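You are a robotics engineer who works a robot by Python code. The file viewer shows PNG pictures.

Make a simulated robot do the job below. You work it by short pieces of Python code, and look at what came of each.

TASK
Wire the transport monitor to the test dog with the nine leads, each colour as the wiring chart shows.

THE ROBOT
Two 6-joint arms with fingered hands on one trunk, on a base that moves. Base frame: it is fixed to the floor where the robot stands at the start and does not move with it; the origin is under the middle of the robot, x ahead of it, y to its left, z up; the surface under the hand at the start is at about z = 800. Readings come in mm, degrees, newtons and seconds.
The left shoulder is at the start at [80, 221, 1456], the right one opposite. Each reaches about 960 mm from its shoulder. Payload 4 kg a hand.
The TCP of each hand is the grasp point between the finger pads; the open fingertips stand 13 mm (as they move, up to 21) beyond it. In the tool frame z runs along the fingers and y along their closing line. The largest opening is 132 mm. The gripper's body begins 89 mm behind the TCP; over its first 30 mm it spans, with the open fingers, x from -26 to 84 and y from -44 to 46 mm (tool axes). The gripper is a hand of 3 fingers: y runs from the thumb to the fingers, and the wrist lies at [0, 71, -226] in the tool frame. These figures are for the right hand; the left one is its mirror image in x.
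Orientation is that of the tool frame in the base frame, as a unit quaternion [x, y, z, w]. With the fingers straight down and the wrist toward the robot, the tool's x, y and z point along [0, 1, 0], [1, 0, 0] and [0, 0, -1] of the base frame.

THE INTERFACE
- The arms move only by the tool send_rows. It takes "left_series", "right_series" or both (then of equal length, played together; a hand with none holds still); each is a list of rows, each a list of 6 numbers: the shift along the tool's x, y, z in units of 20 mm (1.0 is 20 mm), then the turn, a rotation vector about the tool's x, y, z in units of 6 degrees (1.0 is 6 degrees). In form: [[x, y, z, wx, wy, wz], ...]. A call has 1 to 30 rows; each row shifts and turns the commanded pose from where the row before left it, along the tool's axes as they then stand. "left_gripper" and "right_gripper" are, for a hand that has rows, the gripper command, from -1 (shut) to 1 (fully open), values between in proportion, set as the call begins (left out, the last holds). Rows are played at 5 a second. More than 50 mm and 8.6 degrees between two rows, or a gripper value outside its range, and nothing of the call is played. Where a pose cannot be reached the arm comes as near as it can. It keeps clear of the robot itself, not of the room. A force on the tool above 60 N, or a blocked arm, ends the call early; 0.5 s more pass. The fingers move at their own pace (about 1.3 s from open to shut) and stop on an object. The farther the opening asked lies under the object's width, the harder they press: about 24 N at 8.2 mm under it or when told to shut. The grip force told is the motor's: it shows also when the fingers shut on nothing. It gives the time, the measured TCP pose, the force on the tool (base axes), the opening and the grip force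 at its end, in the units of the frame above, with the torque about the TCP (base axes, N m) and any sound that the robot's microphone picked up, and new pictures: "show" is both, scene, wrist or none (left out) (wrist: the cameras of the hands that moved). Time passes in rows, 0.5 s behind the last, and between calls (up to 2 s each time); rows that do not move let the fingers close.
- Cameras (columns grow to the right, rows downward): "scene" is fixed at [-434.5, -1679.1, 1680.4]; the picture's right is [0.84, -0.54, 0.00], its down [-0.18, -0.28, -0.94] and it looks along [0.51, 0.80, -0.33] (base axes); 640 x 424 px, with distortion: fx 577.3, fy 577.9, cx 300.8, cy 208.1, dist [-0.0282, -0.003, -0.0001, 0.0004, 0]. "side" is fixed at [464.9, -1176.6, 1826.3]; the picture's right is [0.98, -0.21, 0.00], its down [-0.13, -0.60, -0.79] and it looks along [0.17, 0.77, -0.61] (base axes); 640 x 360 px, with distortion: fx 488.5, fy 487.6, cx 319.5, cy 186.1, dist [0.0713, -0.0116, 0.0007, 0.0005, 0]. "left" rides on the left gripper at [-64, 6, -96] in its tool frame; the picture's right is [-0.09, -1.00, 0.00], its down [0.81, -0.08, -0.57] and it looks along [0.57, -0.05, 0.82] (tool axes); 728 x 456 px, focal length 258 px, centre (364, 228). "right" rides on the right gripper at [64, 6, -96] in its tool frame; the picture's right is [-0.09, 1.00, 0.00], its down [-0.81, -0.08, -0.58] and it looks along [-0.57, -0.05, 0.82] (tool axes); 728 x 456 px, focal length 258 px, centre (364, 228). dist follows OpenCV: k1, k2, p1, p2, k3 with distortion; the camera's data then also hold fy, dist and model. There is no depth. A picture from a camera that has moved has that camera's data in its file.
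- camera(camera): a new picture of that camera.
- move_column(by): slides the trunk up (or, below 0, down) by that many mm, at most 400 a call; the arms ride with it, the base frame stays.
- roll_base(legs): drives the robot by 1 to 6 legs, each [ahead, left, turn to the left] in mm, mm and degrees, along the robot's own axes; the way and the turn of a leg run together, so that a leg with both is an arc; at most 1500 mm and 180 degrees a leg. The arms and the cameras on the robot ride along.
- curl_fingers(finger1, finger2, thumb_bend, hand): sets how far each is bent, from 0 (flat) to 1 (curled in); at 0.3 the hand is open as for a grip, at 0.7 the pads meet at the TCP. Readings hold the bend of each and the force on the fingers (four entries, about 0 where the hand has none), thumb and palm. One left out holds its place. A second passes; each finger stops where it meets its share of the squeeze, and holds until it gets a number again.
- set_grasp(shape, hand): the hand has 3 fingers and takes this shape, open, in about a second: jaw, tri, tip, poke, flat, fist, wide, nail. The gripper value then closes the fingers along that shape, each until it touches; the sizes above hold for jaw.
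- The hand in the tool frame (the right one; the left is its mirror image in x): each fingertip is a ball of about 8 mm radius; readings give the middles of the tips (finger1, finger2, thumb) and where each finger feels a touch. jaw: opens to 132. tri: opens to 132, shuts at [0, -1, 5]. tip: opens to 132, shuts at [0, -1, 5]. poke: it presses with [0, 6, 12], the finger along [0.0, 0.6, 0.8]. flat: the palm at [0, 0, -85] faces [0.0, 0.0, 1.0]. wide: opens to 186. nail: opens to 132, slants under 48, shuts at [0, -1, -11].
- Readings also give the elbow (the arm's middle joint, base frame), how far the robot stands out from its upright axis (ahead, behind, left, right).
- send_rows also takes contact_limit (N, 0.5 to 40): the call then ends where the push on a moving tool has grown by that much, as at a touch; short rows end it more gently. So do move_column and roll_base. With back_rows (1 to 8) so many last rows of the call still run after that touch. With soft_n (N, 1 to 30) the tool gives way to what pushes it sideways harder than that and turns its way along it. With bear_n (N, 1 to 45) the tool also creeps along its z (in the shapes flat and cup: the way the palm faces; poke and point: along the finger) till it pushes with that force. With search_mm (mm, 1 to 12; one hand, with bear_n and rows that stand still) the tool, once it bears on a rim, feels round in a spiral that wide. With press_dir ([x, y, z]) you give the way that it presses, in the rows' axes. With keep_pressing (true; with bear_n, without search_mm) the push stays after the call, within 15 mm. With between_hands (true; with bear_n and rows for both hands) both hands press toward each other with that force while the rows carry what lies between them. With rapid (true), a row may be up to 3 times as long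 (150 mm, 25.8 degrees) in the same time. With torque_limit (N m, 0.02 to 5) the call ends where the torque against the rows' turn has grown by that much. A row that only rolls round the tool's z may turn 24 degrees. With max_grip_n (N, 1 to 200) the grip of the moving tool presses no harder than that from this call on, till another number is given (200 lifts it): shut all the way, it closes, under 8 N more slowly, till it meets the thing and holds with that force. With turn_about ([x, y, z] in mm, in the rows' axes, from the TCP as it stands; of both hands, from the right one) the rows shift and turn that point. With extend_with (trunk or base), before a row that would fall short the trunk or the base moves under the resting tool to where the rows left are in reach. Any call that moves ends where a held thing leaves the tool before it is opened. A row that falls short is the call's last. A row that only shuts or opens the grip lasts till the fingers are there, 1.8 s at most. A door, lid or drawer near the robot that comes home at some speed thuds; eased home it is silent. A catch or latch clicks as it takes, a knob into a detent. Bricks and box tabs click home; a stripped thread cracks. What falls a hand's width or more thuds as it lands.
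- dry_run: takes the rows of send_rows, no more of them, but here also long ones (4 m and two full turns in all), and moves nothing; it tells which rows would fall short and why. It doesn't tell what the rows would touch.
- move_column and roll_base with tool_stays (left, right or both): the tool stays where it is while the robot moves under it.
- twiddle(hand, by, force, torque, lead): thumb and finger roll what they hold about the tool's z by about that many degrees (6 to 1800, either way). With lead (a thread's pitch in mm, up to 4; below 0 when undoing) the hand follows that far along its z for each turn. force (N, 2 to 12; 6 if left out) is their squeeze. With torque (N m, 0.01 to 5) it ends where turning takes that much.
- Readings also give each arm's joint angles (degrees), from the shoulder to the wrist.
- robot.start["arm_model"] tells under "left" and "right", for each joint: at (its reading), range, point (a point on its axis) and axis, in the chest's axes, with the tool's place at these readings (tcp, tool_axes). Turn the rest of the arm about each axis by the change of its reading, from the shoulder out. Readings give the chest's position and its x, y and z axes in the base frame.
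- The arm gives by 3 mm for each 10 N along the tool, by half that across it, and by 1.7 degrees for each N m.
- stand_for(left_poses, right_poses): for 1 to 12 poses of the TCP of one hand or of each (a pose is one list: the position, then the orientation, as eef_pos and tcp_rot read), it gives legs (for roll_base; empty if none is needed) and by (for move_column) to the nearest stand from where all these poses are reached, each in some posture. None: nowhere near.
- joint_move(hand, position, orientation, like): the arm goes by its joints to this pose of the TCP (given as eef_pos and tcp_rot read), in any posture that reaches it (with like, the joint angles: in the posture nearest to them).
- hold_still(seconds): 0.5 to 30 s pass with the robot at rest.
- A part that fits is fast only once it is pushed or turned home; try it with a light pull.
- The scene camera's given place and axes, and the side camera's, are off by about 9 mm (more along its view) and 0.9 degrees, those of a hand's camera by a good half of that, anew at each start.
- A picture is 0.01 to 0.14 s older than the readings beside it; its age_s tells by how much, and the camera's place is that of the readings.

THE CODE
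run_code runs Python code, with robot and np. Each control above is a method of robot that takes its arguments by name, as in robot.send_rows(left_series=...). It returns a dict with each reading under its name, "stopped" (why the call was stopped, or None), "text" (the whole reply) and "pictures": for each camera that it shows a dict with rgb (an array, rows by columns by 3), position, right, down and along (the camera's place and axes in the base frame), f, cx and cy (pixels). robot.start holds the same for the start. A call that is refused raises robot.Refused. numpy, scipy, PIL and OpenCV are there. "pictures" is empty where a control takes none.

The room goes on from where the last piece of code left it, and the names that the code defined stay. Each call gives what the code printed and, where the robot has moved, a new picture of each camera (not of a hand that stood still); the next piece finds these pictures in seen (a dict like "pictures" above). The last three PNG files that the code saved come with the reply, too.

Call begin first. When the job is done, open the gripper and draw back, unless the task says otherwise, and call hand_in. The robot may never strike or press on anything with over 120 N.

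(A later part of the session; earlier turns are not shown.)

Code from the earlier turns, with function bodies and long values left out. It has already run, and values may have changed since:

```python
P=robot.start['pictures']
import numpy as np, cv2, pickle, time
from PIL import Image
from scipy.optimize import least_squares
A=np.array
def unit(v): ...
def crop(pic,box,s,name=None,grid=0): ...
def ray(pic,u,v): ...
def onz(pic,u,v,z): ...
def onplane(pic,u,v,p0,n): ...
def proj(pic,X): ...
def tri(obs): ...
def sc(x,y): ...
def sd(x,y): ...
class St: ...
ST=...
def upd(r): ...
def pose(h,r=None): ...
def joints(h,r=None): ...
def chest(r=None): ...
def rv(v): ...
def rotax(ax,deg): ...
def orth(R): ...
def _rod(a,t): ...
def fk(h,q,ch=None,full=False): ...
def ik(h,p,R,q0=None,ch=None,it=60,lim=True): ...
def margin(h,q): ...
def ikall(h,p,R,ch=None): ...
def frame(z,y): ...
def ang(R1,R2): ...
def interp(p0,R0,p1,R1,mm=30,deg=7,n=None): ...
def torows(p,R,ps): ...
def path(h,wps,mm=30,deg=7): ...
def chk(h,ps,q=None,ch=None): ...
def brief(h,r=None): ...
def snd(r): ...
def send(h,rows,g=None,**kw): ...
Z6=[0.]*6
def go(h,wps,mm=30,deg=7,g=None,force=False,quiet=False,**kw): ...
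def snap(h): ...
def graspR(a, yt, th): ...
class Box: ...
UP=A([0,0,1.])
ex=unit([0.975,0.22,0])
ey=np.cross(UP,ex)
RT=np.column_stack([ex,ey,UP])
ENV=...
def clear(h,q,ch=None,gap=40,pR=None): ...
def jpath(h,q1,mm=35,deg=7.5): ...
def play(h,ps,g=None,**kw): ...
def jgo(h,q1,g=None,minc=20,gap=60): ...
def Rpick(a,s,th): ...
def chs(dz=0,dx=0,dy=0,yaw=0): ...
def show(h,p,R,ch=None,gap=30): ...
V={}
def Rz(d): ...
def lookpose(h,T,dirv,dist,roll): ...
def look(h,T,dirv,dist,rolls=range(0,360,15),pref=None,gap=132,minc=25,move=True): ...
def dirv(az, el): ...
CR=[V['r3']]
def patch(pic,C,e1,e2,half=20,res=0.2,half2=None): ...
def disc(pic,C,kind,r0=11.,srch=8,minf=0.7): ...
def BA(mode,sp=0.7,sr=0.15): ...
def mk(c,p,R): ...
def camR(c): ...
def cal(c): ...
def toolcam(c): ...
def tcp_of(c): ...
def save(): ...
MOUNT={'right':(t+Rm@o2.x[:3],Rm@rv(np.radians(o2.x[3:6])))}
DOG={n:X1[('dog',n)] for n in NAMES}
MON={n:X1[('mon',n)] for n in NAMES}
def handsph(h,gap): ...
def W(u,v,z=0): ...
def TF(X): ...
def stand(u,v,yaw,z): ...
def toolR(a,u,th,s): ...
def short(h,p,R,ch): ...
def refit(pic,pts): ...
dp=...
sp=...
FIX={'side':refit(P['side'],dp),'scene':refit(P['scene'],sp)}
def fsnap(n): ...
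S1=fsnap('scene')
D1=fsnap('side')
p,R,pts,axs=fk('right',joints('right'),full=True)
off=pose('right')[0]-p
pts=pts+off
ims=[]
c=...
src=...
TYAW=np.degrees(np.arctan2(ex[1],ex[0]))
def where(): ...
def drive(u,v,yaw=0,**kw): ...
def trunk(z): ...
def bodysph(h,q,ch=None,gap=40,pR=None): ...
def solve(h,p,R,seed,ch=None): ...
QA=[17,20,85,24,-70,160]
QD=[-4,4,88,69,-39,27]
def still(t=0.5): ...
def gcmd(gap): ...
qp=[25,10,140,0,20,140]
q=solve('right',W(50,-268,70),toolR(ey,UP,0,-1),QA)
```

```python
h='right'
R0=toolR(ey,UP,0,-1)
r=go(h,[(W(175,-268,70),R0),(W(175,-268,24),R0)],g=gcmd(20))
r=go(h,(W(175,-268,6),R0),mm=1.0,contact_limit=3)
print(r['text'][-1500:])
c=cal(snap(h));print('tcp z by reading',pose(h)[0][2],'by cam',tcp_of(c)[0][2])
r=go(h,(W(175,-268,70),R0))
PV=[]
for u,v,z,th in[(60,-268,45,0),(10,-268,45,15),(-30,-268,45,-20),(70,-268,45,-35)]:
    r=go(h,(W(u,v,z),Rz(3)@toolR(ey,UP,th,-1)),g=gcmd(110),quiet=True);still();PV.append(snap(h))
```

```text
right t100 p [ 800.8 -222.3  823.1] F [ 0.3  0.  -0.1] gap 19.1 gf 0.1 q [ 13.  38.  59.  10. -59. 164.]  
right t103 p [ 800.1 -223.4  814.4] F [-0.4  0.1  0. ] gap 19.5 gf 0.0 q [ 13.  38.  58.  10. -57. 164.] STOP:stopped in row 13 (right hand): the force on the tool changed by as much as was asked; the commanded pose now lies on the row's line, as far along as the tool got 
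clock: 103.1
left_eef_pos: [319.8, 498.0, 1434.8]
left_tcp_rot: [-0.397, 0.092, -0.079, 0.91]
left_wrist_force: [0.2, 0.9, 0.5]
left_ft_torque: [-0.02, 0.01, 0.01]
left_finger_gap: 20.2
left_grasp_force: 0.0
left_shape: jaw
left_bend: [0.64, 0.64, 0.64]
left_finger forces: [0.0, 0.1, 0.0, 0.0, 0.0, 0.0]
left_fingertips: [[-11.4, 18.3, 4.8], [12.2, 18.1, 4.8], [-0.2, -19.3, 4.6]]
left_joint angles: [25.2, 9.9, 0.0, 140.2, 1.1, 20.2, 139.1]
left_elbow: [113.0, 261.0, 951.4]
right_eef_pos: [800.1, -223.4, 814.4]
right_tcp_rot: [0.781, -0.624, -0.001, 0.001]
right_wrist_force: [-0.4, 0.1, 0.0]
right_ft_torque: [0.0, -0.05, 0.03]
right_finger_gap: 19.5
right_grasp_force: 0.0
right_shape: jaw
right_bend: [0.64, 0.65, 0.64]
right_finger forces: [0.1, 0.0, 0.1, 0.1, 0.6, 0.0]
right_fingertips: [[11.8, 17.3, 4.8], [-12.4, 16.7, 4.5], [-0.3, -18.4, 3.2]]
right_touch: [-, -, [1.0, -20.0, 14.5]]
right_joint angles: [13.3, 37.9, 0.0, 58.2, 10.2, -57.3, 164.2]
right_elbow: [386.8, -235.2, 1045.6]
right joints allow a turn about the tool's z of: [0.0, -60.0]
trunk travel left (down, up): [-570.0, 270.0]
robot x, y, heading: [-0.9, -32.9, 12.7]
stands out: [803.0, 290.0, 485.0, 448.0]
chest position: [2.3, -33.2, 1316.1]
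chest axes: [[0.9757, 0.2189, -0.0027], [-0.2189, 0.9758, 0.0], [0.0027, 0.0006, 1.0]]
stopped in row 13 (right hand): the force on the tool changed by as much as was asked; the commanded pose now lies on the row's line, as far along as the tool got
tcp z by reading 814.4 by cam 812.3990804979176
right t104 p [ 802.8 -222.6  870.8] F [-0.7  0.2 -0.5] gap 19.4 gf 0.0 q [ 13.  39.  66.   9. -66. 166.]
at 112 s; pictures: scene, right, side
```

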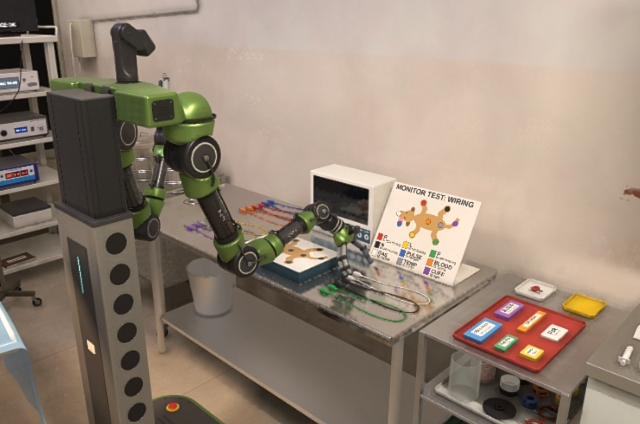

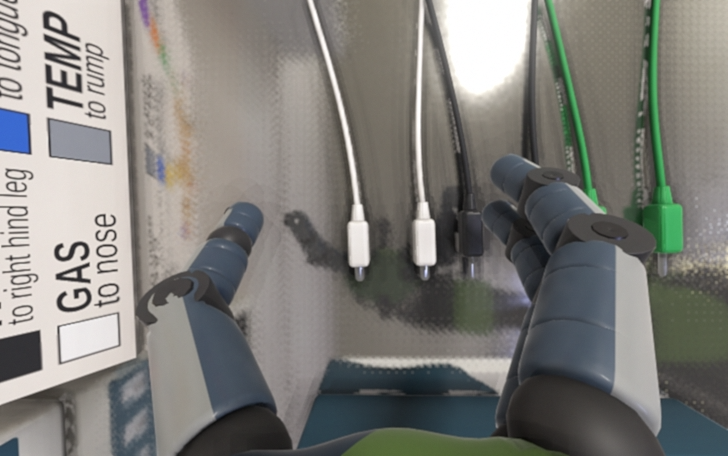

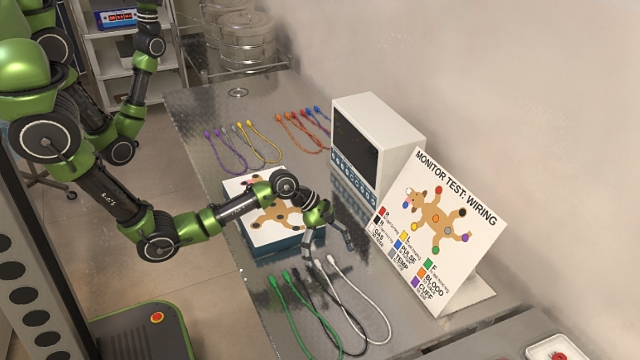

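```python
src = r'''
from scipy.spatial import ConvexHull
# plug frame: origin at the middle of the body's front face, x = pin, z = up, y = left
DIM={'s':dict(L=26.,W=12.,H=12.,r=1.5,pl=14.,pw=3.5,ph=0),'g':dict(L=26.,W=13.,H=13.,r=1.5,pl=9.5,pw=5.5,ph=0),
     'j':dict(L=27.,W=13.,H=13.,r=1.5,pl=30.,pw=6.35,ph=0),'q':dict(L=28.,W=13.,H=15.,r=0.5,pl=14.,pw=8.,ph=11.7)}
KIND=dict(R='s',L='s',F='s',N='s',GAS='g',TEMP='j',CUFF='j',PULSE='q',BLOOD='q')
_sp=A([[np.cos(a)*np.cos(b),np.sin(a)*np.cos(b),np.sin(b)] for b in np.radians([-80,-40,0,40,80]) for a in np.radians(np.arange(0,360,30))])
_ci=A([[0,np.cos(a),np.sin(a)] for a in np.radians(np.arange(0,360,15))])
def parts(d):
    L,Wd,H,r=d['L'],d['W'],d['H'],d['r']
    body=np.vstack([A([x,y,z])+_sp*r for x in(-r,-L+r) for y in(Wd/2-r,r-Wd/2) for z in(H/2-r,r-H/2)])
    rel=np.vstack([_ci*d.get('r1',3.9)+[-L,0,0],_ci*d.get('r2',2.8)+[-L-d.get('rl',10),0,0]])
    if d['ph']:pin=A([[x,y*(1 if x<d['pl'] else .6),z*(1 if x<d['pl'] else .7)] for x in(0,d['pl']-2,d['pl']) for y in(-d['pw']/2,d['pw']/2) for z in(-d['ph']/2,d['ph']/2)])
    else:pin=np.vstack([_ci*d['pw']/2,_ci*d['pw']/2+[d['pl']-d['pw']*.4,0,0],_ci*d['pw']/5+[d['pl'],0,0]])
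    return [body,rel,pin]
def fingermask(c,gap,marg=1.5):
    tc=toolcam(c);m=np.zeros(c['rgb'].shape[:2],np.uint8);H=handsph(c['h'],gap)[:30]
    for k in range(3):
        S=H[10*k:10*k+10]
        for a,b in zip(S[:-1],S[1:]):
            for t in(0,.25,.5,.75):
                s=a+(b-a)*t;dd=(s[:3]-tc['position'])@tc['along']
                if dd>25:
                    uv=proj(tc,s[:3]);cv2.circle(m,(int(round(uv[0])),int(round(uv[1]))),int(s[3]*tc['f']/dd+marg+.5),1,-1)
    return m
def contour(c,p,R,d,mask=None,usepin=False,step=1.5):
    PP=parts(d);polys=[];out=[]
    for Q in PP:
        uv=proj(c,Q@R.T+p);hv=ConvexHull(uv).vertices;polys.append((uv[hv],hv))
    for k,(uv,hv) in enumerate(polys):
        if k==2 and not usepin:continue
        n=len(hv);seg=np.roll(uv,-1,0)-uv;ln=np.linalg.norm(seg,axis=1);cs=np.r_[0,np.cumsum(ln)]
        for s in np.arange(0.3,cs[-1],step):
            i=np.searchsorted(cs,s)-1;t=(s-cs[i])/ln[i];x=uv[i]+seg[i]*t;nr=A([seg[i,1],-seg[i,0]])/ln[i]
            if any(j!=k and (j<2 or k==2) and cv2.pointPolygonTest(polys[j][0].astype(np.float32),(float(x[0]),float(x[1])),True)>-1.5 for j in range(3)):continue
            if not(4<x[0]<723 and 4<x[1]<451):continue
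            if mask is not None and mask[int(x[1]+.5),int(x[0]+.5)]:continue
            X=PP[k][hv[i]]*(1-t)+PP[k][hv[(i+1)%n]]*t
            if k==1 and X[0]<-d['L']-d.get('rl',10)+.3:continue
            out.append((k,hv[i],hv[(i+1)%n],t,x,nr))
    return out,polys
def edges(c,ct,polys,rad,mask=None):
    im=c['rgb'].astype(np.float32)
    m=np.zeros(im.shape[:2],np.uint8);cv2.fillConvexPoly(m,np.round(polys[0][0]).astype(np.int32),1);m=cv2.erode(m,np.ones((5,5),np.uint8))
    if mask is not None and (m&(1-mask)).sum()>20:m=m&(1-mask)
    col=np.median(im[m>0],0)
    X=A([o[4] for o in ct]);N=A([o[5] for o in ct]);s=np.arange(-rad-2,rad+2.01,.25)
    G=(X[:,None]+N[:,None]*s[None,:,None]).astype(np.float32);pr=cv2.remap(im,G[...,0],G[...,1],cv2.INTER_CUBIC)
    sat=(col.max()-col.min())/(col.max()+1)
    if sat>0.35:
        cd=unit(col-col.mean());f=(pr@cd);f=f/(col@cd)
    elif col.mean()<75:f=-(pr.mean(-1)-col.mean())/60
    elif col.mean()>165:f=(pr.mean(-1)-col.mean())/70
    else:f=-np.linalg.norm((pr-col)-0.7*(pr-col).mean(-1,keepdims=True),axis=-1)/25
    g=np.maximum(-np.gradient(f,axis=1)*4,0)*(np.abs(s)<=rad+.5)
    k=(g*np.exp(-.5*(s/(rad*.9))**2)).argmax(1);w=g*(np.abs(s[None]-s[k][:,None])<=1.01)
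    off=(w*s).sum(1)/(w.sum(1)+1e-9);st=np.clip(g[np.arange(len(k)),k]/0.25,0,1)
    return X+N*off[:,None],N,st
def fitplug(views,model,x0,sig,rads=(5,3,2,1.5),usepin=False):
    # views: (cam,mask); model(x,i)->p,R,d
    x=A(x0,float);x0=x.copy();sig=A(sig,float)
    for rad in rads:
        D=[]
        for i,(c,mask) in enumerate(views):
            p,R,d=model(x,i);ct,polys=contour(c,p,R,d,mask,usepin)
            if len(ct)<8:continue
            E,N,st=edges(c,ct,polys,rad,mask);off=np.cumsum([0]+[len(Q) for Q in parts(d)])
            D.append((i,c,A([off[o[0]]+o[1] for o in ct]),A([off[o[0]]+o[2] for o in ct]),A([o[3] for o in ct])[:,None],E,N,st))
        def f(x):
            r=[]
            for i,c,ia,ib,t,E,N,st in D:
                p,R,d=model(x,i);Q=np.vstack(parts(d));X=Q[ia]*(1-t)+Q[ib]*t
                e=((proj(c,X@R.T+p)-E)*N).sum(1)/0.5
                r.append(np.sign(e)*np.sqrt(np.log1p(e*e))*st*0.6)
            return np.r_[np.concatenate(r),(x-x0)/sig]
        o=least_squares(f,x,x_scale=np.minimum(sig,1),max_nfev=30);x=o.x
    return x,float(np.sqrt(np.mean(o.fun[:-len(x)]**2)))
def overlay(c,p,R,d,half=55,s=5,name=None,marks=()):
    uv=proj(c,p-R[:,0]*10);x0=int(np.clip(uv[0]-half,0,728-2*half));y0=int(np.clip(uv[1]-half,0,456-2*half));im=crop(c,(x0,y0,x0+2*half,y0+2*half),s)
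    for Q in parts(d):
        u=proj(c,Q@R.T+p);u=u[ConvexHull(u).vertices]
        seg=np.roll(u,-1,0)-u;ln=np.linalg.norm(seg,axis=1);cs=np.r_[0,np.cumsum(ln)]
        for t in np.arange(0.01,cs[-1],1.5):
            i=np.searchsorted(cs,t)-1;q=(u[i]+seg[i]*(t-cs[i])/ln[i]-[x0,y0]+.5)*s;cv2.circle(im,(int(q[0]),int(q[1])),1,(0,255,255),-1)
    for X in marks:
        q=(proj(c,X)-[x0,y0]+.5)*s;cv2.drawMarker(im,(int(q[0]),int(q[1])),(255,0,255),cv2.MARKER_CROSS,9,1)
    if name:Image.fromarray(im).save(name)
    return im
ZT=799.7
def flat(u,v,yaw,d):
    return W(u,v,ZT-800+d['H']/2),Rz(yaw)@np.column_stack([ey,-ex,UP])
def snap(h):
    r=robot.camera(camera=h);pic=dict(r['pictures'][h])
    if h in('left','right'):
        pic['h']=h;pic['tp'],pic['tR']=pose(h);pic['gap']=ST.r[h+'_finger_gap']
    return pic
'''
open('h9.py','w').write(src); exec(src)
PVc=[cal(c) for c in PV];VW=[(c,fingermask(c,110)) for c in PVc]
c=cal(V['r2']);ini={}
for n,px,py in[('g1',170,100),('g2',412,100),('k1',581,103),('k2',820,103),('w1',988,75),('w2',1228,75)]:
    X=A([622,-262,813.])+ex*(px-687)*.16-ey*(py-250)*.16;ini[n]=TF(X)[:2];print(n,ini[n])
def multi(n,kind):
    d0=DIM[kind]
    def model(x,i):
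        d=dict(d0);d.update(L=x[3],W=x[4],H=x[5],r1=x[6],r2=x[7]);p,R=flat(x[0],x[1],x[2],d);return p+x[8+3*i:11+3*i],R,d
    x,e=fitplug(VW,model,np.r_[ini[n],0,d0['L'],d0['W'],d0['H'],3.9,2.8,np.zeros(12)],np.r_[5,5,5,2,2,2,.5,.5,np.ones(12)*.6])
    print(n,x[:8],e);return np.hstack([overlay(VW[i][0],*model(x,i),half=40,s=4) for i in range(4)])
t=time.time()
Image.fromarray(np.vstack([multi('g2','s'),multi('k2','s'),multi('w1','g')])).save('a.png');print(time.time()-t)
```

```text
g1 [ -91.61 -242.58]
g2 [ -52.89 -242.58]
k1 [ -25.85 -243.06]
k2 [  12.39 -243.06]
w1 [  39.27 -238.58]
w2 [  77.67 -238.58]
g2 [ -53.71 -242.11    0.59   26.95   11.08    9.73    3.74    2.72] 0.2612469137815788
k2 [  14.36 -243.14   -0.22   25.89   11.45   10.71    3.68    2.52] 0.24728895156042757
w1 [  41.37 -238.95    0.62   26.37   10.98   11.71    3.84    2.64] 0.3943234700515128
5.393854856491089
at 112 s; pictures: a.png
```

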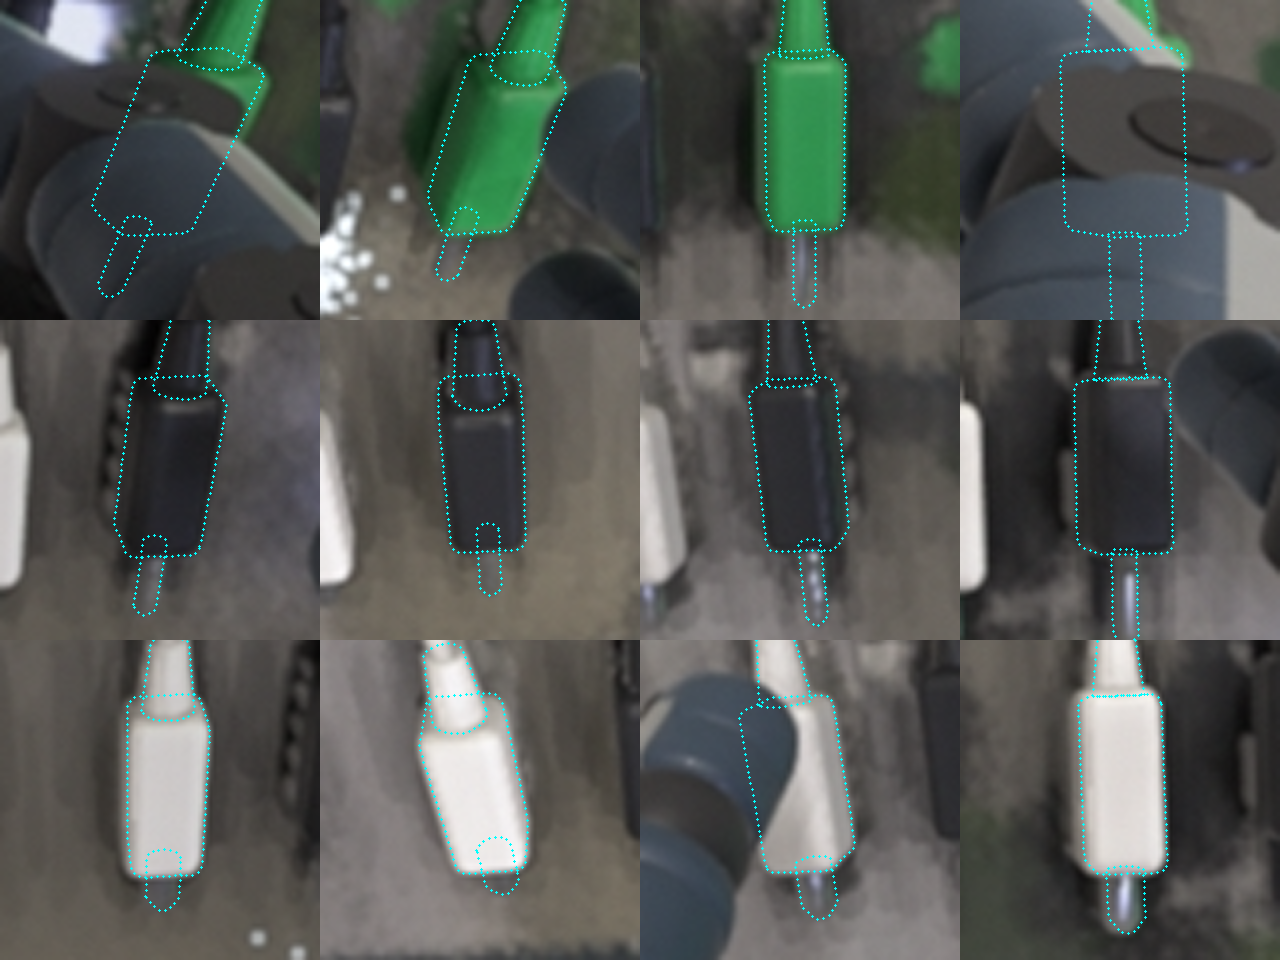

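```python
src = r'''
for k in 'sg':DIM[k].update(L=26.,W=12.,H=12.,r=2.2,r1=3.8,r2=2.7)
DIM['j'].update(L=26.,W=12.,H=12.,r=2.2,r1=3.8,r2=2.7)
h='right'
BIAS=A([0.2,-1.0,2.0])
def rd():
    p,R=pose(h);return p-BIAS,R
def fix(c=None):
    """believed TCP pose from the reading and a new picture's given pose"""
    c=c or snap(h);p1,R1=tcp_of(cal(c));p2,R2=rd()
    ST.B=(0.6*p1+0.4*p2,orth(0.7*R1+0.3*R2));ST.off=p2-ST.B[0]
    return bcam(c)
def bcam(c):
    p,R=ST.B;t,Rm=MOUNT[h];return mk(c,p+R@t,R@Rm)
def mv(wps,mm=30,deg=7,g=None,quiet=True,pad=0,check=True,**kw):
    if isinstance(wps,tuple):wps=[wps]
    p,R=ST.B
    if np.linalg.norm(p-rd()[0])>6 or ang(R,rd()[1])>2.5:
        print('(belief reset)');ST.B=rd();p,R=ST.B
    ps=[]
    for p1,R1 in wps:
        p1=A(p1,float);R1=R if R1 is None else R1;ps+=interp(p,R,p1,R1,mm,deg);p,R=p1,R1
    if check:
        q,e,mg,jm=chk(h,[(a-A([4.3,0.5,-5.7]),b) for a,b in ps])
        if e>3 or jm>40:raise RuntimeError('path not reachable e=%.1f jump=%.0f q=%s'%(e,jm,q))
    rows=torows(*ST.B,ps)+[Z6]*pad
    for i in range(0,len(rows),30):
        r=send(h,rows[i:i+30],g,**kw)
        if r['stopped']:break
    if r['stopped'] or 'bear_n' in kw:ST.B=(rd()[0]-ST.off,ps[-1][1] if ang(ps[-1][1],rd()[1])<0.6 else rd()[1])
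    else:ST.B=ps[-1]
    if not quiet or r['stopped']:st()
    return r
def by(d,**kw):return mv((ST.B[0]+A(d,float),ST.B[1]),**kw)
def st(r=None):
    r=r or ST.r
    print('t%.0f'%r['clock'],'uvz',TF(rd()[0]).round(1),'F',(A(r.get(h+'_mean force',r[h+'_wrist_force']))@RT).round(1),'gap',r[h+'_finger_gap'],'ff',r[h+'_finger forces'],'q',joints(h).round(0),('STOP:'+r['stopped'][:110]) if r['stopped'] else '',snd(r))
def grip(gap,n=3,**kw):
    return send(h,[Z6]*n,gcmd(gap) if gap>0 else -1,**kw)
def jmv(q,g=None,minc=15):
    r=jgo(h,q,g,minc);ST.B=rd();ST.off=np.zeros(3);return r
def gpose(pp,pR,d,th=15,sf=8.5,dz=0.):
    """TCP pose for the 3-point grip of a plug that lies flat; sf: front ball behind the front face"""
    a,u=pR[:,0],pR[:,2];R=toolR(a,u,th,-1);t=np.radians(th)
    mid=pp-a*(sf+12*np.cos(t))+u*(-d['H']/2+8+12*np.sin(t)+dz)
    return mid-4.7*R[:,2],R
def locate(c,u,v,yaw,d,rads=(6,4,2,1.5),name='a.png'):
    model=lambda x,i:(*flat(*x,d),d)
    x,e=fitplug([(c,fingermask(c,c['gap']))],model,[u,v,yaw],[6,6,8],rads)
    print('plug',x,'fit %.2f'%e);im=overlay(c,*model(x,0),half=60,s=4,name=name);return x,im
'''
open('h10.py','w').write(src); exec(src)
fix()
d=DIM['s'];pp,pR=flat(14.4,-243.1,0,d);gp,gR=gpose(pp,pR,d)
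mv((gp+UP*22,gR),g=gcmd(40),pad=3);st()
c=fix();x,_=locate(c,14.4,-243.1,0,d)
xw,_=locate(c,41.4,-239,0,DIM['g'],name=None)
```

```text
t114 uvz [  13.  -264.    37.7] F [-0.3 -0.  -0. ] gap 39.3 ff [0.1, 0.0, 0.0, 0.1, 0.1, 0.0] q [ 24.  16.  96.  27. -79. 164.]  
plug [  13.53 -244.14   -0.25] fit 0.44
plug [  41.02 -239.7     0.26] fit 0.18
at 114 s; pictures: scene, right, side, a.png
```

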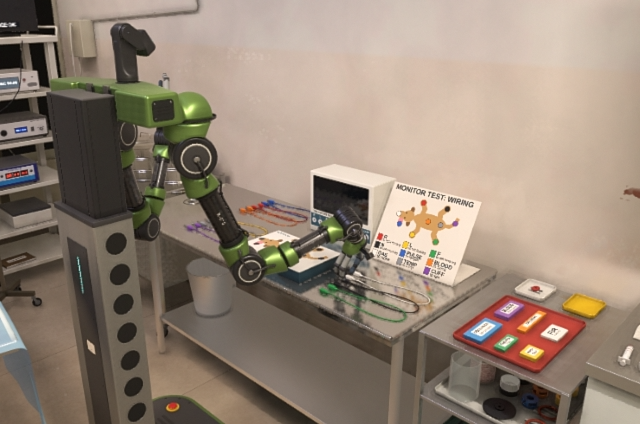

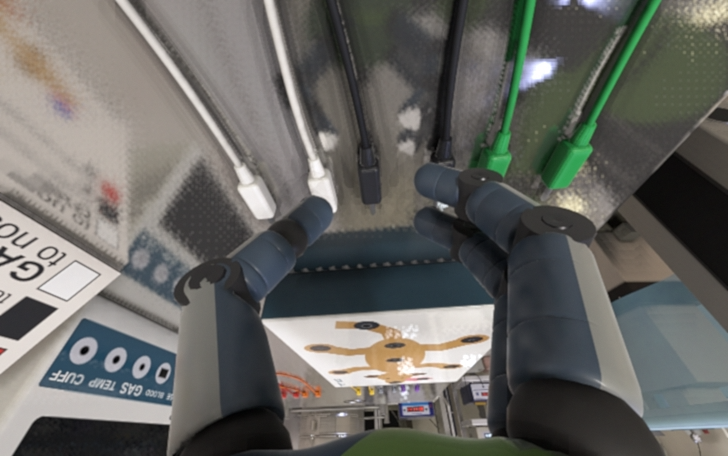

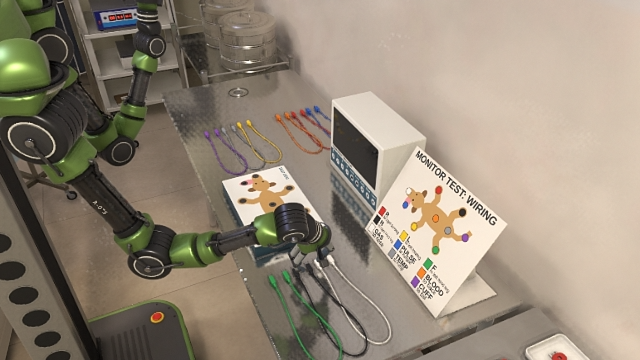

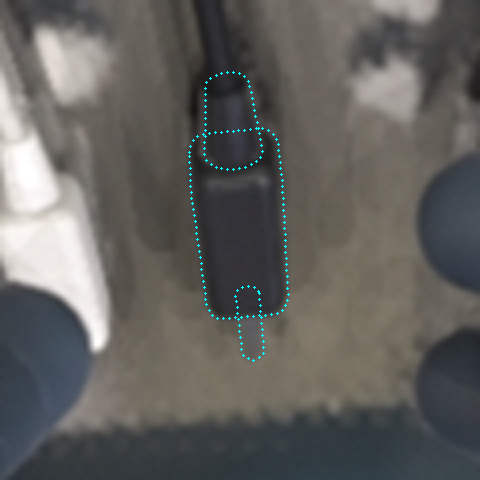

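```python
pp,pR=flat(*x,d);gp,gR=gpose(pp,pR,d)
mv((gp+UP*14-ex*0.7,gR),g=gcmd(12),pad=3)
mv((gp+UP*7-ex*0.7,gR),mm=2,contact_limit=2);st()
grip(26,4);st()
grip(17,3)
mv((gp-UP*2.5,gR),mm=1.5,contact_limit=2.5);st();print(ST.r.get('right_touch'),ST.B[0]-gp)
c=snap(h);crop(c,(270,130,470,280),3.5,'a.png')
```

```text
t117 uvz [  12.1 -264.3   23.8] F [-0.3  0.4  0.4] gap 11.4 ff [0.1, 0.0, 0.0, 0.0, 0.0, 0.1] q [ 24.  15.  95.  27. -77. 163.]  
t118 uvz [  12.1 -264.3   23.8] F [-0.3 -0.1 -0.2] gap 25.1 ff [0.0, 0.0, 0.1, 0.1, 0.1, 0.0] q [ 24.  15.  95.  27. -77. 163.]  
t121 uvz [  12.2 -264.4   15.6] F [ 0.3 -0.3  1.7] gap 17.3 ff [1.7, 0.0, 0.0, 0.0, 0.0, 0.0] q [ 24.  15.  94.  28. -76. 162.]  
[[15.5, 15.5, 14.3], None, None] [ 0.   0.  -2.5]
at 121 s; pictures: scene, right, side, a.png
```

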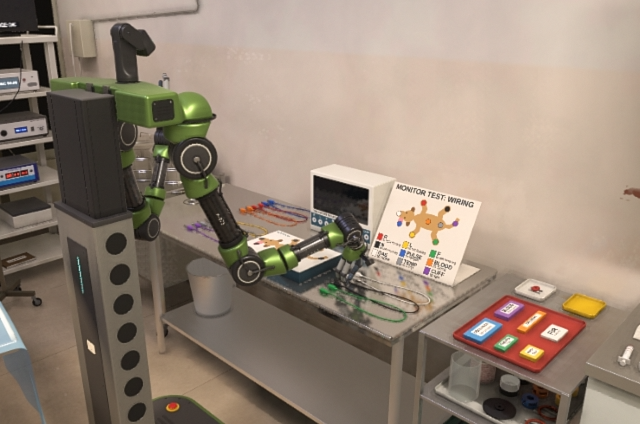

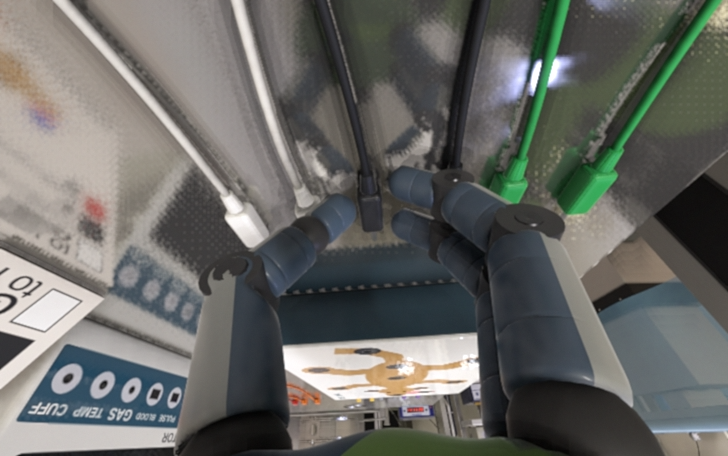

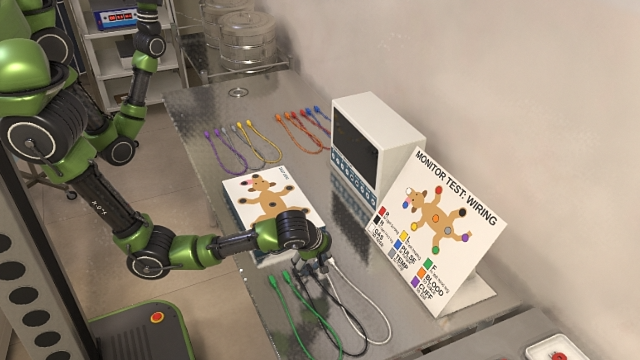

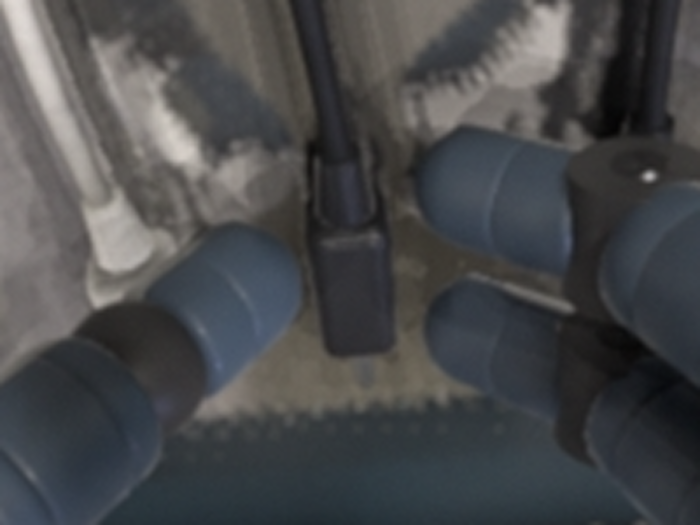

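```python
by([0,0,1.0],pad=2);st()
ca=snap(h)
r=grip(0,6);st();print(r['right_fingertips'],r['right_touch'],r['right_grasp_force'])
cb=snap(h)
r=by([0,0,30],mm=8,pad=2);st();print(r['right_fingertips'],r['right_touch'])
cc=snap(h)
Image.fromarray(np.hstack([crop(c,(320,150,430,260),4) for c in(ca,cb,cc)])).save('a.png')
```

```text
t122 uvz [  11.8 -264.5   15.6] F [-0.2  0.8  3.4] gap 17.0 ff [3.0, 0.1, 0.1, 0.1, 0.0, 0.0] q [ 24.  15.  94.  27. -76. 162.]  
t124 uvz [  11.5 -265.4   18.2] F [-1.4  0.2  4.2] gap 8.6 ff [12.2, 12.5, 0.1, 0.0, 19.0, 0.0] q [ 24.  15.  93.  27. -76. 162.]  
[[11.4, 12.0, 4.5], [-11.3, 9.0, 4.0], [0.4, -5.4, -0.3]] [[11.0, 6.7, 6.6], [-11.8, 6.8, 10.5], [1.6, -2.3, 4.8]] 24.3
t125 uvz [  12.2 -265.1   44.2] F [-0.2  0.2  0.4] gap 5.8 ff [0.0, 11.7, 0.1, 0.1, 15.2, 0.0] q [ 25.  16.  97.  27. -80. 164.]  
[[11.8, 2.7, 1.0], [-11.8, 11.1, 5.4], [0.0, -0.8, -1.5]] [None, [-7.2, 9.7, 13.4], [-0.5, 0.4, 5.6]]
at 125 s; pictures: scene, right, side, a.png
```

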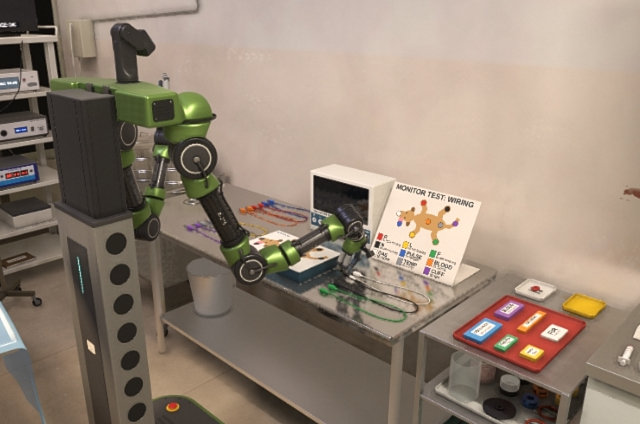

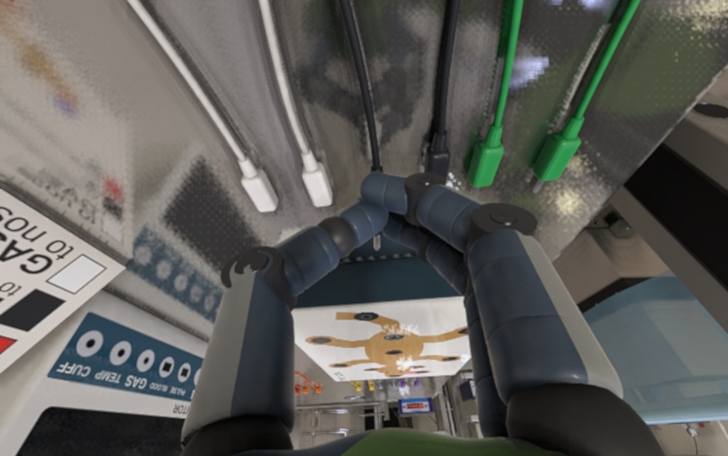

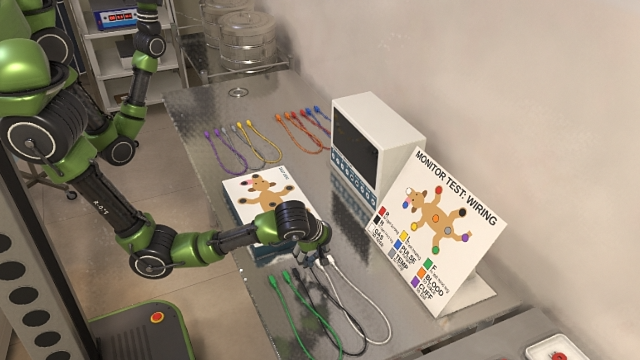

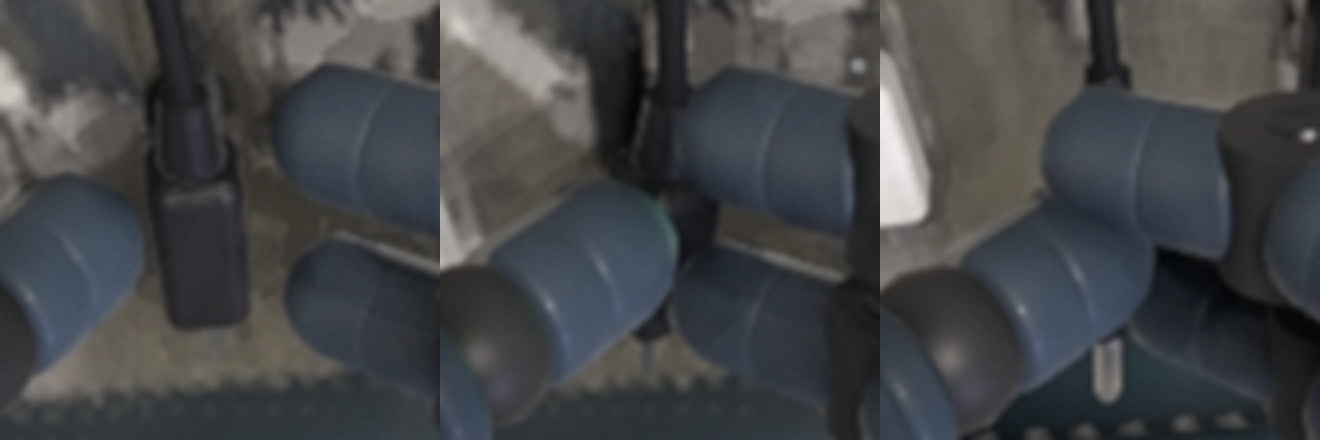

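```python
by([0,0,-18],mm=6)
by([0,0,-10],mm=2,contact_limit=2);st()
grip(30,4)
by([0,0,20],mm=8,g=gcmd(40),pad=2)
c=fix();x,_=locate(c,15,-244,0,d)
```

```text
t128 uvz [  11.7 -264.2   23.4] F [ 0.2 -0.   0.3] gap 5.8 ff [0.0, 11.2, 0.0, 0.0, 15.3, 0.1] q [ 25.  15.  94.  27. -77. 163.] STOP:stopped in row 4 (right hand): the force on the tool changed by as much as was asked; the commanded pose now l 
t128 uvz [  11.7 -264.2   23.4] F [ 0.2 -0.   0.3] gap 5.8 ff [0.0, 11.2, 0.0, 0.0, 15.3, 0.1] q [ 25.  15.  94.  27. -77. 163.] STOP:stopped in row 4 (right hand): the force on the tool changed by as much as was asked; the commanded pose now l 
plug [  12.45 -240.     -1.89] fit 0.38
at 131 s; pictures: scene, right, side, a.png
```

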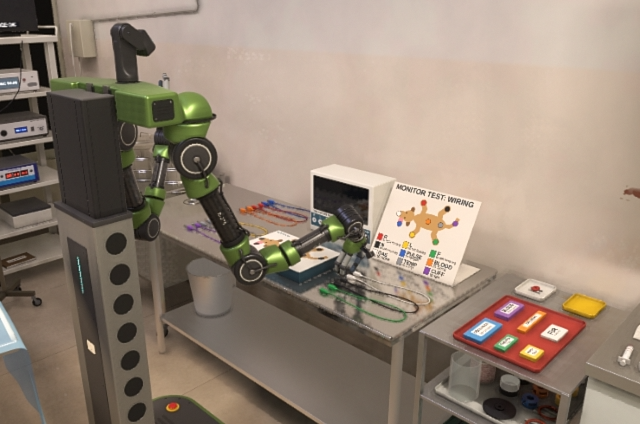

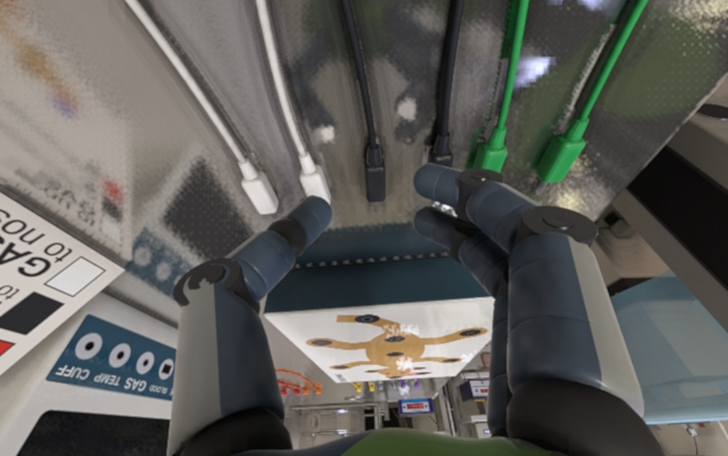

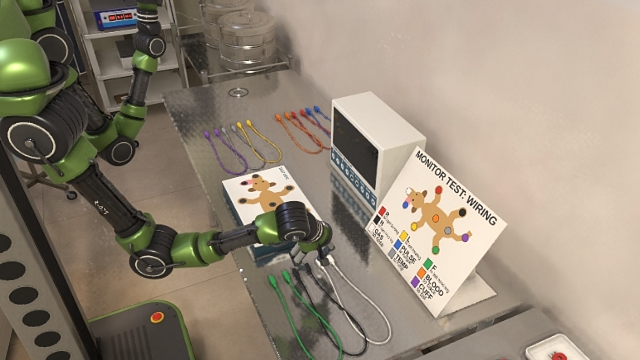

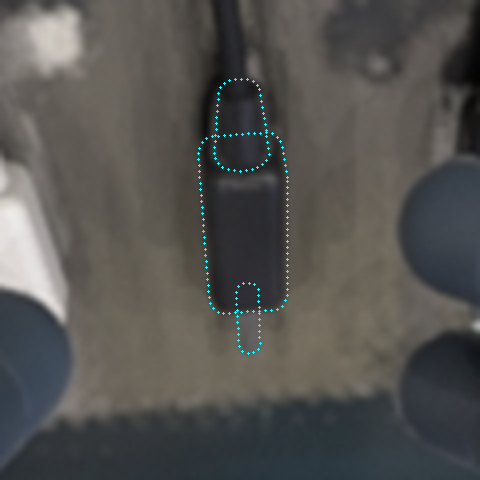

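```python
src = r'''
def gpose(pp,pR,d,th=8,sf=8.0,dz=0.,roll=None):
    a,u=pR[:,0],pR[:,2];R=toolR(a,u,th,-1);t=np.radians(th)
    if roll is None:roll=np.degrees(max(12*np.sin(t)-0.3,0)/29.5)
    Rr=rotax(a,roll)
    if (Rr@R[:,1])@u<0:Rr=Rr.T
    R=Rr@R
    mid=pp-a*(sf+12*np.cos(t))+u*(-d['H']/2+8+12*np.sin(t)-14.5*np.sin(np.radians(roll))+dz)
    return mid-4.7*R[:,2],R
def tips():
    r=ST.r;print('   tips',r['right_fingertips'],'touch',r.get('right_touch'),'gf',r['right_grasp_force'])
def strip(cs,box=(320,150,430,260),s=3.5,name='a.png'):
    Image.fromarray(np.hstack([crop(c,box,s) for c in cs])).save(name)
'''
open('h11.py','w').write(src); exec(src)
pp,pR=flat(*x,d);gp,gR=gpose(pp,pR,d)
mv((gp+UP*8,gR),g=gcmd(19),pad=2)
mv((gp-UP*4,gR),mm=1.5,contact_limit=3);st();tips()
grip(19,3);st();tips();ca=snap(h)
grip(0,8,max_grip_n=7);st();tips();cb=snap(h)
by([0,0,25],mm=6,pad=2);st();tips();cc=snap(h)
strip([ca,cb,cc])
```

```text
t134 uvz [   8.7 -260.5   15.4] F [0.  1.  1.7] gap 17.7 ff [0.0, 0.0, 0.0, 0.1, 1.6, 0.0] q [ 20.  14.  96.  17. -76. 165.] STOP:stopped in row 8 (right hand): the force on the tool changed by as much as was asked; the commanded pose now l 
t134 uvz [   8.7 -260.5   15.4] F [0.  1.  1.7] gap 17.7 ff [0.0, 0.0, 0.0, 0.1, 1.6, 0.0] q [ 20.  14.  96.  17. -76. 165.] STOP:stopped in row 8 (right hand): the force on the tool changed by as much as was asked; the commanded pose now l 
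   tips [[12.4, 17.2, 5.4], [-12.0, 17.6, 5.0], [0.0, -17.8, 4.0]] touch [None, None, [4.9, -19.2, 15.0]] gf 0.0
t135 uvz [   8.5 -260.5   15.2] F [-0.2 -0.4  1.4] gap 19.4 ff [0.1, 0.0, 0.0, 0.0, 1.2, 0.0] q [ 20.  14.  96.  17. -76. 165.]  
   tips [[12.4, 17.2, 5.4], [-12.0, 17.6, 5.0], [0.1, -19.7, 3.9]] touch [None, None, [4.9, -19.1, 14.2]] gf 0.1
t137 uvz [   8.7 -260.4   15.1] F [-0.  0.  1.] gap 6.8 ff [2.5, 4.4, 0.1, 0.0, 7.5, 0.0] q [ 20.  14.  96.  17. -76. 165.]  
   tips [[12.2, 10.7, 4.9], [-12.9, 11.1, 5.9], [0.6, -11.8, 4.9]] touch [[10.6, 4.3, 6.3], [-10.5, 4.7, 5.6], [-1.2, -6.2, 4.5]] gf 7.2
t138 uvz [  10.2 -260.    37.8] F [-0.3  0.4 -0.1] gap 6.7 ff [2.7, 4.4, 0.0, 0.1, 7.1, 0.0] q [ 20.  15.  99.  17. -80. 166.]  
   tips [[12.2, 10.7, 4.9], [-12.9, 11.1, 5.9], [0.6, -11.8, 4.9]] touch [[11.5, 6.3, 6.9], [-11.0, 4.9, 5.9], [-1.5, -5.9, 5.5]] gf 6.7
at 139 s; pictures: scene, right, side, a.png
```

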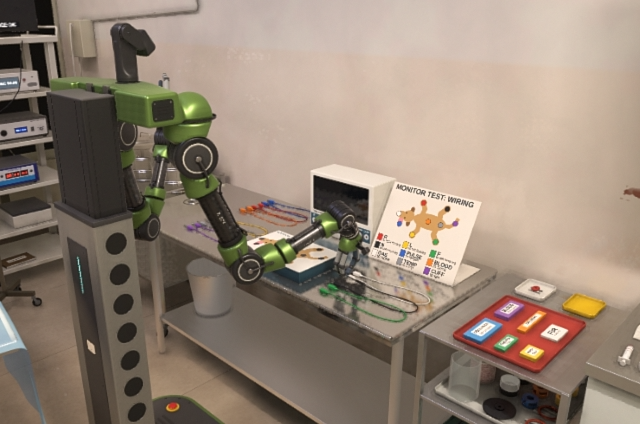

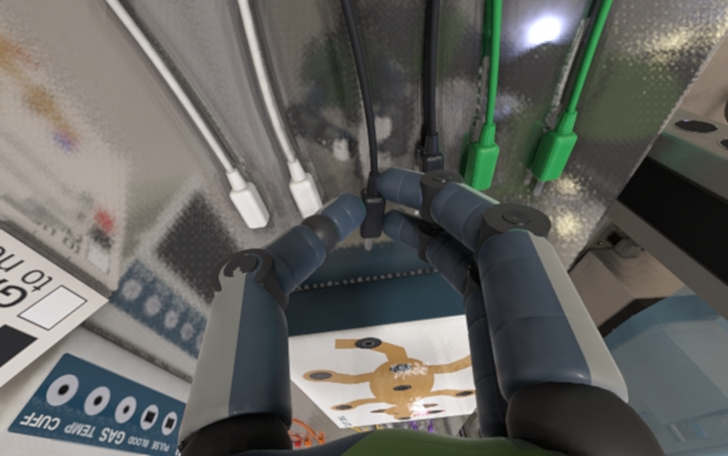

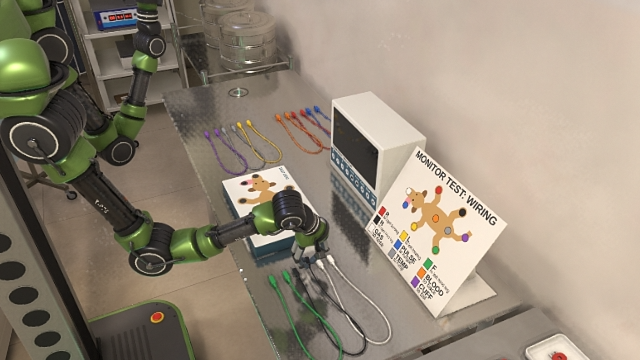

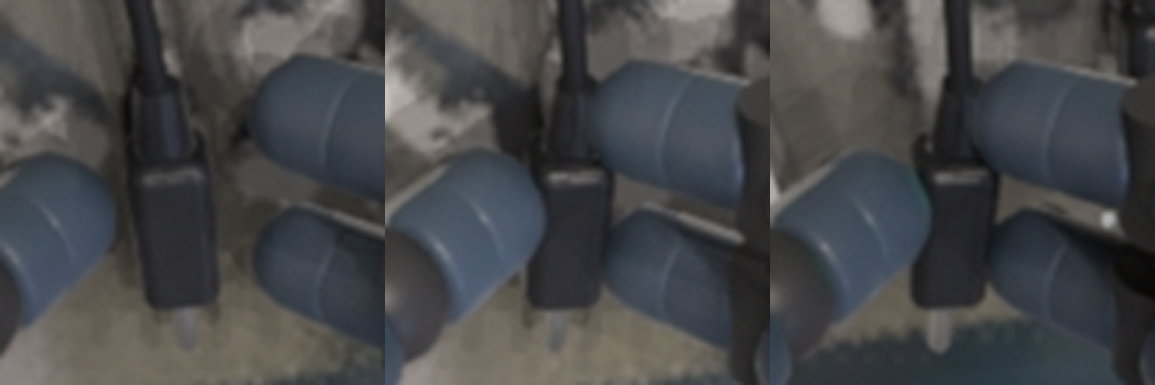

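```python
by([0,0,-17],mm=6,pad=1)
cs=[snap(h)]
for f in(11,16):
    grip(0,6,max_grip_n=f);st();tips();cs.append(snap(h))
still(5);st();tips();cs.append(snap(h))
strip(cs,s=3)
```

```text
t141 uvz [  10.3 -260.1   21.4] F [-0. -0.  0.] gap 7.3 ff [3.9, 6.6, 0.0, 0.0, 10.8, 0.0] q [ 20.  14.  97.  17. -77. 166.]  
   tips [[12.2, 10.7, 4.9], [-12.9, 11.1, 5.9], [0.2, -11.8, 3.1]] touch [[10.9, 5.0, 5.2], [-10.7, 6.1, 5.6], [-0.3, -6.4, 4.1]] gf 11.1
t142 uvz [  10.3 -260.1   21.4] F [ 0.1  0.1 -0.1] gap 7.2 ff [6.0, 8.2, 0.0, 0.1, 14.6, 0.1] q [ 20.  14.  97.  17. -77. 166.]  
   tips [[12.2, 10.7, 4.9], [-12.9, 11.1, 5.9], [-0.6, -11.5, 2.9]] touch [[10.8, 5.3, 6.4], [-11.7, 5.9, 6.4], [-0.9, -4.8, 3.5]] gf 15.7
t147 uvz [  10.3 -260.1   21.4] F [-0.  -0.  -0.1] gap 7.2 ff [5.9, 8.4, 0.0, 0.0, 14.6, 0.0] q [ 20.  14.  97.  17. -77. 166.]  
   tips [[12.2, 10.7, 4.9], [-12.9, 11.1, 5.9], [-0.6, -11.5, 2.9]] touch [[10.8, 5.9, 6.2], [-11.8, 5.9, 6.2], [-1.3, -4.4, 4.0]] gf 15.6
at 147 s; pictures: scene, right, side, a.png
```

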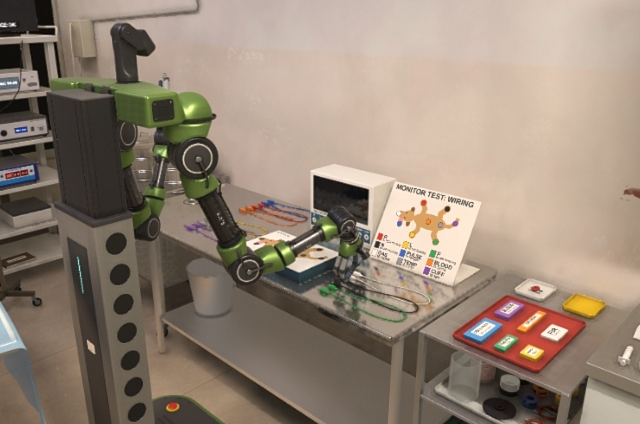

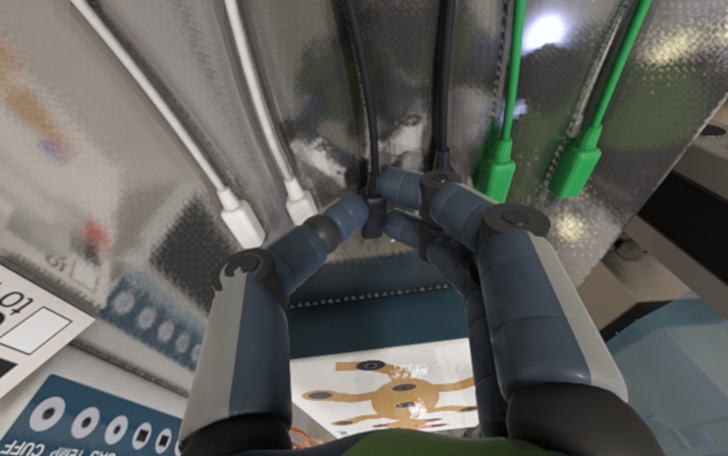

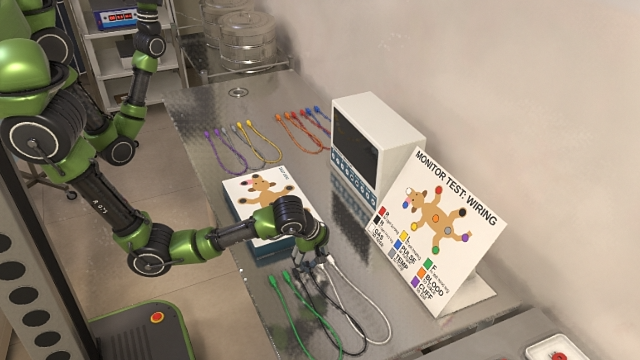

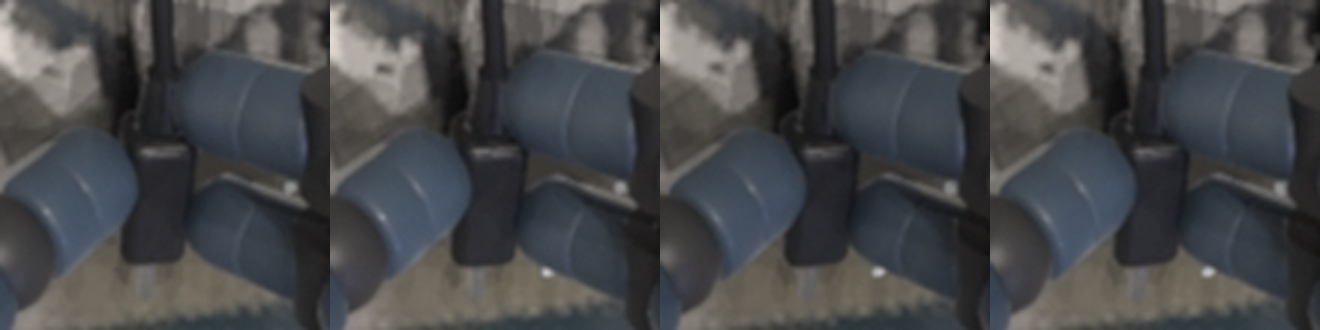

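```python
src = r'''
def inhand(c,G0,d,sig=(1.5,1.5,0.7,3,2,8),rads=(5,3,2,1.5),usepin=False,name='a.png',more=()):
    p0,R0=G0
    def model(x,i):
        R=R0@rv(np.radians(x[3:6]));mid=p0-R0[:,0]*18+R0@x[:3];return mid+R[:,0]*18,R,d
    vs=[(toolcam(k),fingermask(k,k['gap']+2,0.5)) for k in (c,)+tuple(more)]
    x,e=fitplug(vs,model,np.zeros(6),sig,rads,usepin)
    p,R,_=model(x,0);print('in hand dx',x,'fit %.2f'%e,'front',p,'axis',R[:,0].round(3))
    im=overlay(vs[0][0],p,R,d,half=45,s=5,name=name);return (p,R),im
def sockR(kind,az=0):
    if kind=='dog':a=-UP;u=-(Rz(az)@ex)
    else:a=ex;u=rotax(ex,az)@UP
    return np.column_stack([a,np.cross(u,a),u])
def tpose(P,Rp,G):
    R=Rp@G[1].T;return P-R@G[0],R
def armclear(q,pR=None):
    X,nm=bodysph(h,q,None,10,pR);out={}
    for b in ENV:
        dd=b.d(X[:,:3])-X[:,3]
        for i,n in enumerate(nm):
            n=('tips' if i in(0,1,10,11,20,21) else 'fing' if i<30 else 'body') if n=='hand' else n
            if dd[i]<out.get(n,(999,))[0]:out[n]=(int(round(dd[i])),b.n)
    return out
def qof(p,R,seed=None):return solve(h,A(p)-A([4.3,0.5,-5.7]),R,joints(h) if seed is None else seed)
'''
open('h12.py','w').write(src); exec(src)
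# plug pose in the tool frame from the pick geometry
G0=(gR.T@(pp-gp-UP*1.0),gR.T@pR);print(G0[0])
G,_=inhand(cs[-1],G0,d)
p1,R1=tpose(DOG['N']+UP*60,sockR('dog',10),G);q1=qof(p1,R1,QD);print(q1,armclear(q1))
p2,R2=tpose(DOG['N'],sockR('dog',10),G);q2=qof(p2,R2,QD);print(q2,armclear(q2,(p2,R2)))
```

```text
[-19.13  -0.19  11.42]
in hand dx [ 0.23 -0.31  0.22 -1.01 -0.39 -2.1 ] fit 0.43 front [-19.41  -1.14  11.06] axis [-0.99 -0.04  0.13]
[  5.46  -5.47 104.97  73.99 -54.33  20.45] {'tips': (63, 'dog'), 'fing': (64, 'dog'), 'body': (61, 'dog'), 'wrist': (70, 'dog'), 'fore': (69, 'dog'), 'elbow': (180, 'table'), 'upper': (288, 'table')}
[  5.46  -5.19  94.69  81.32 -52.19   8.24] {'tips': (1, 'dog'), 'fing': (2, 'dog'), 'body': (-1, 'dog'), 'wrist': (10, 'dog'), 'fore': (14, 'dog'), 'elbow': (174, 'table'), 'upper': (287, 'table')}
at 147 s; pictures: a.png
```

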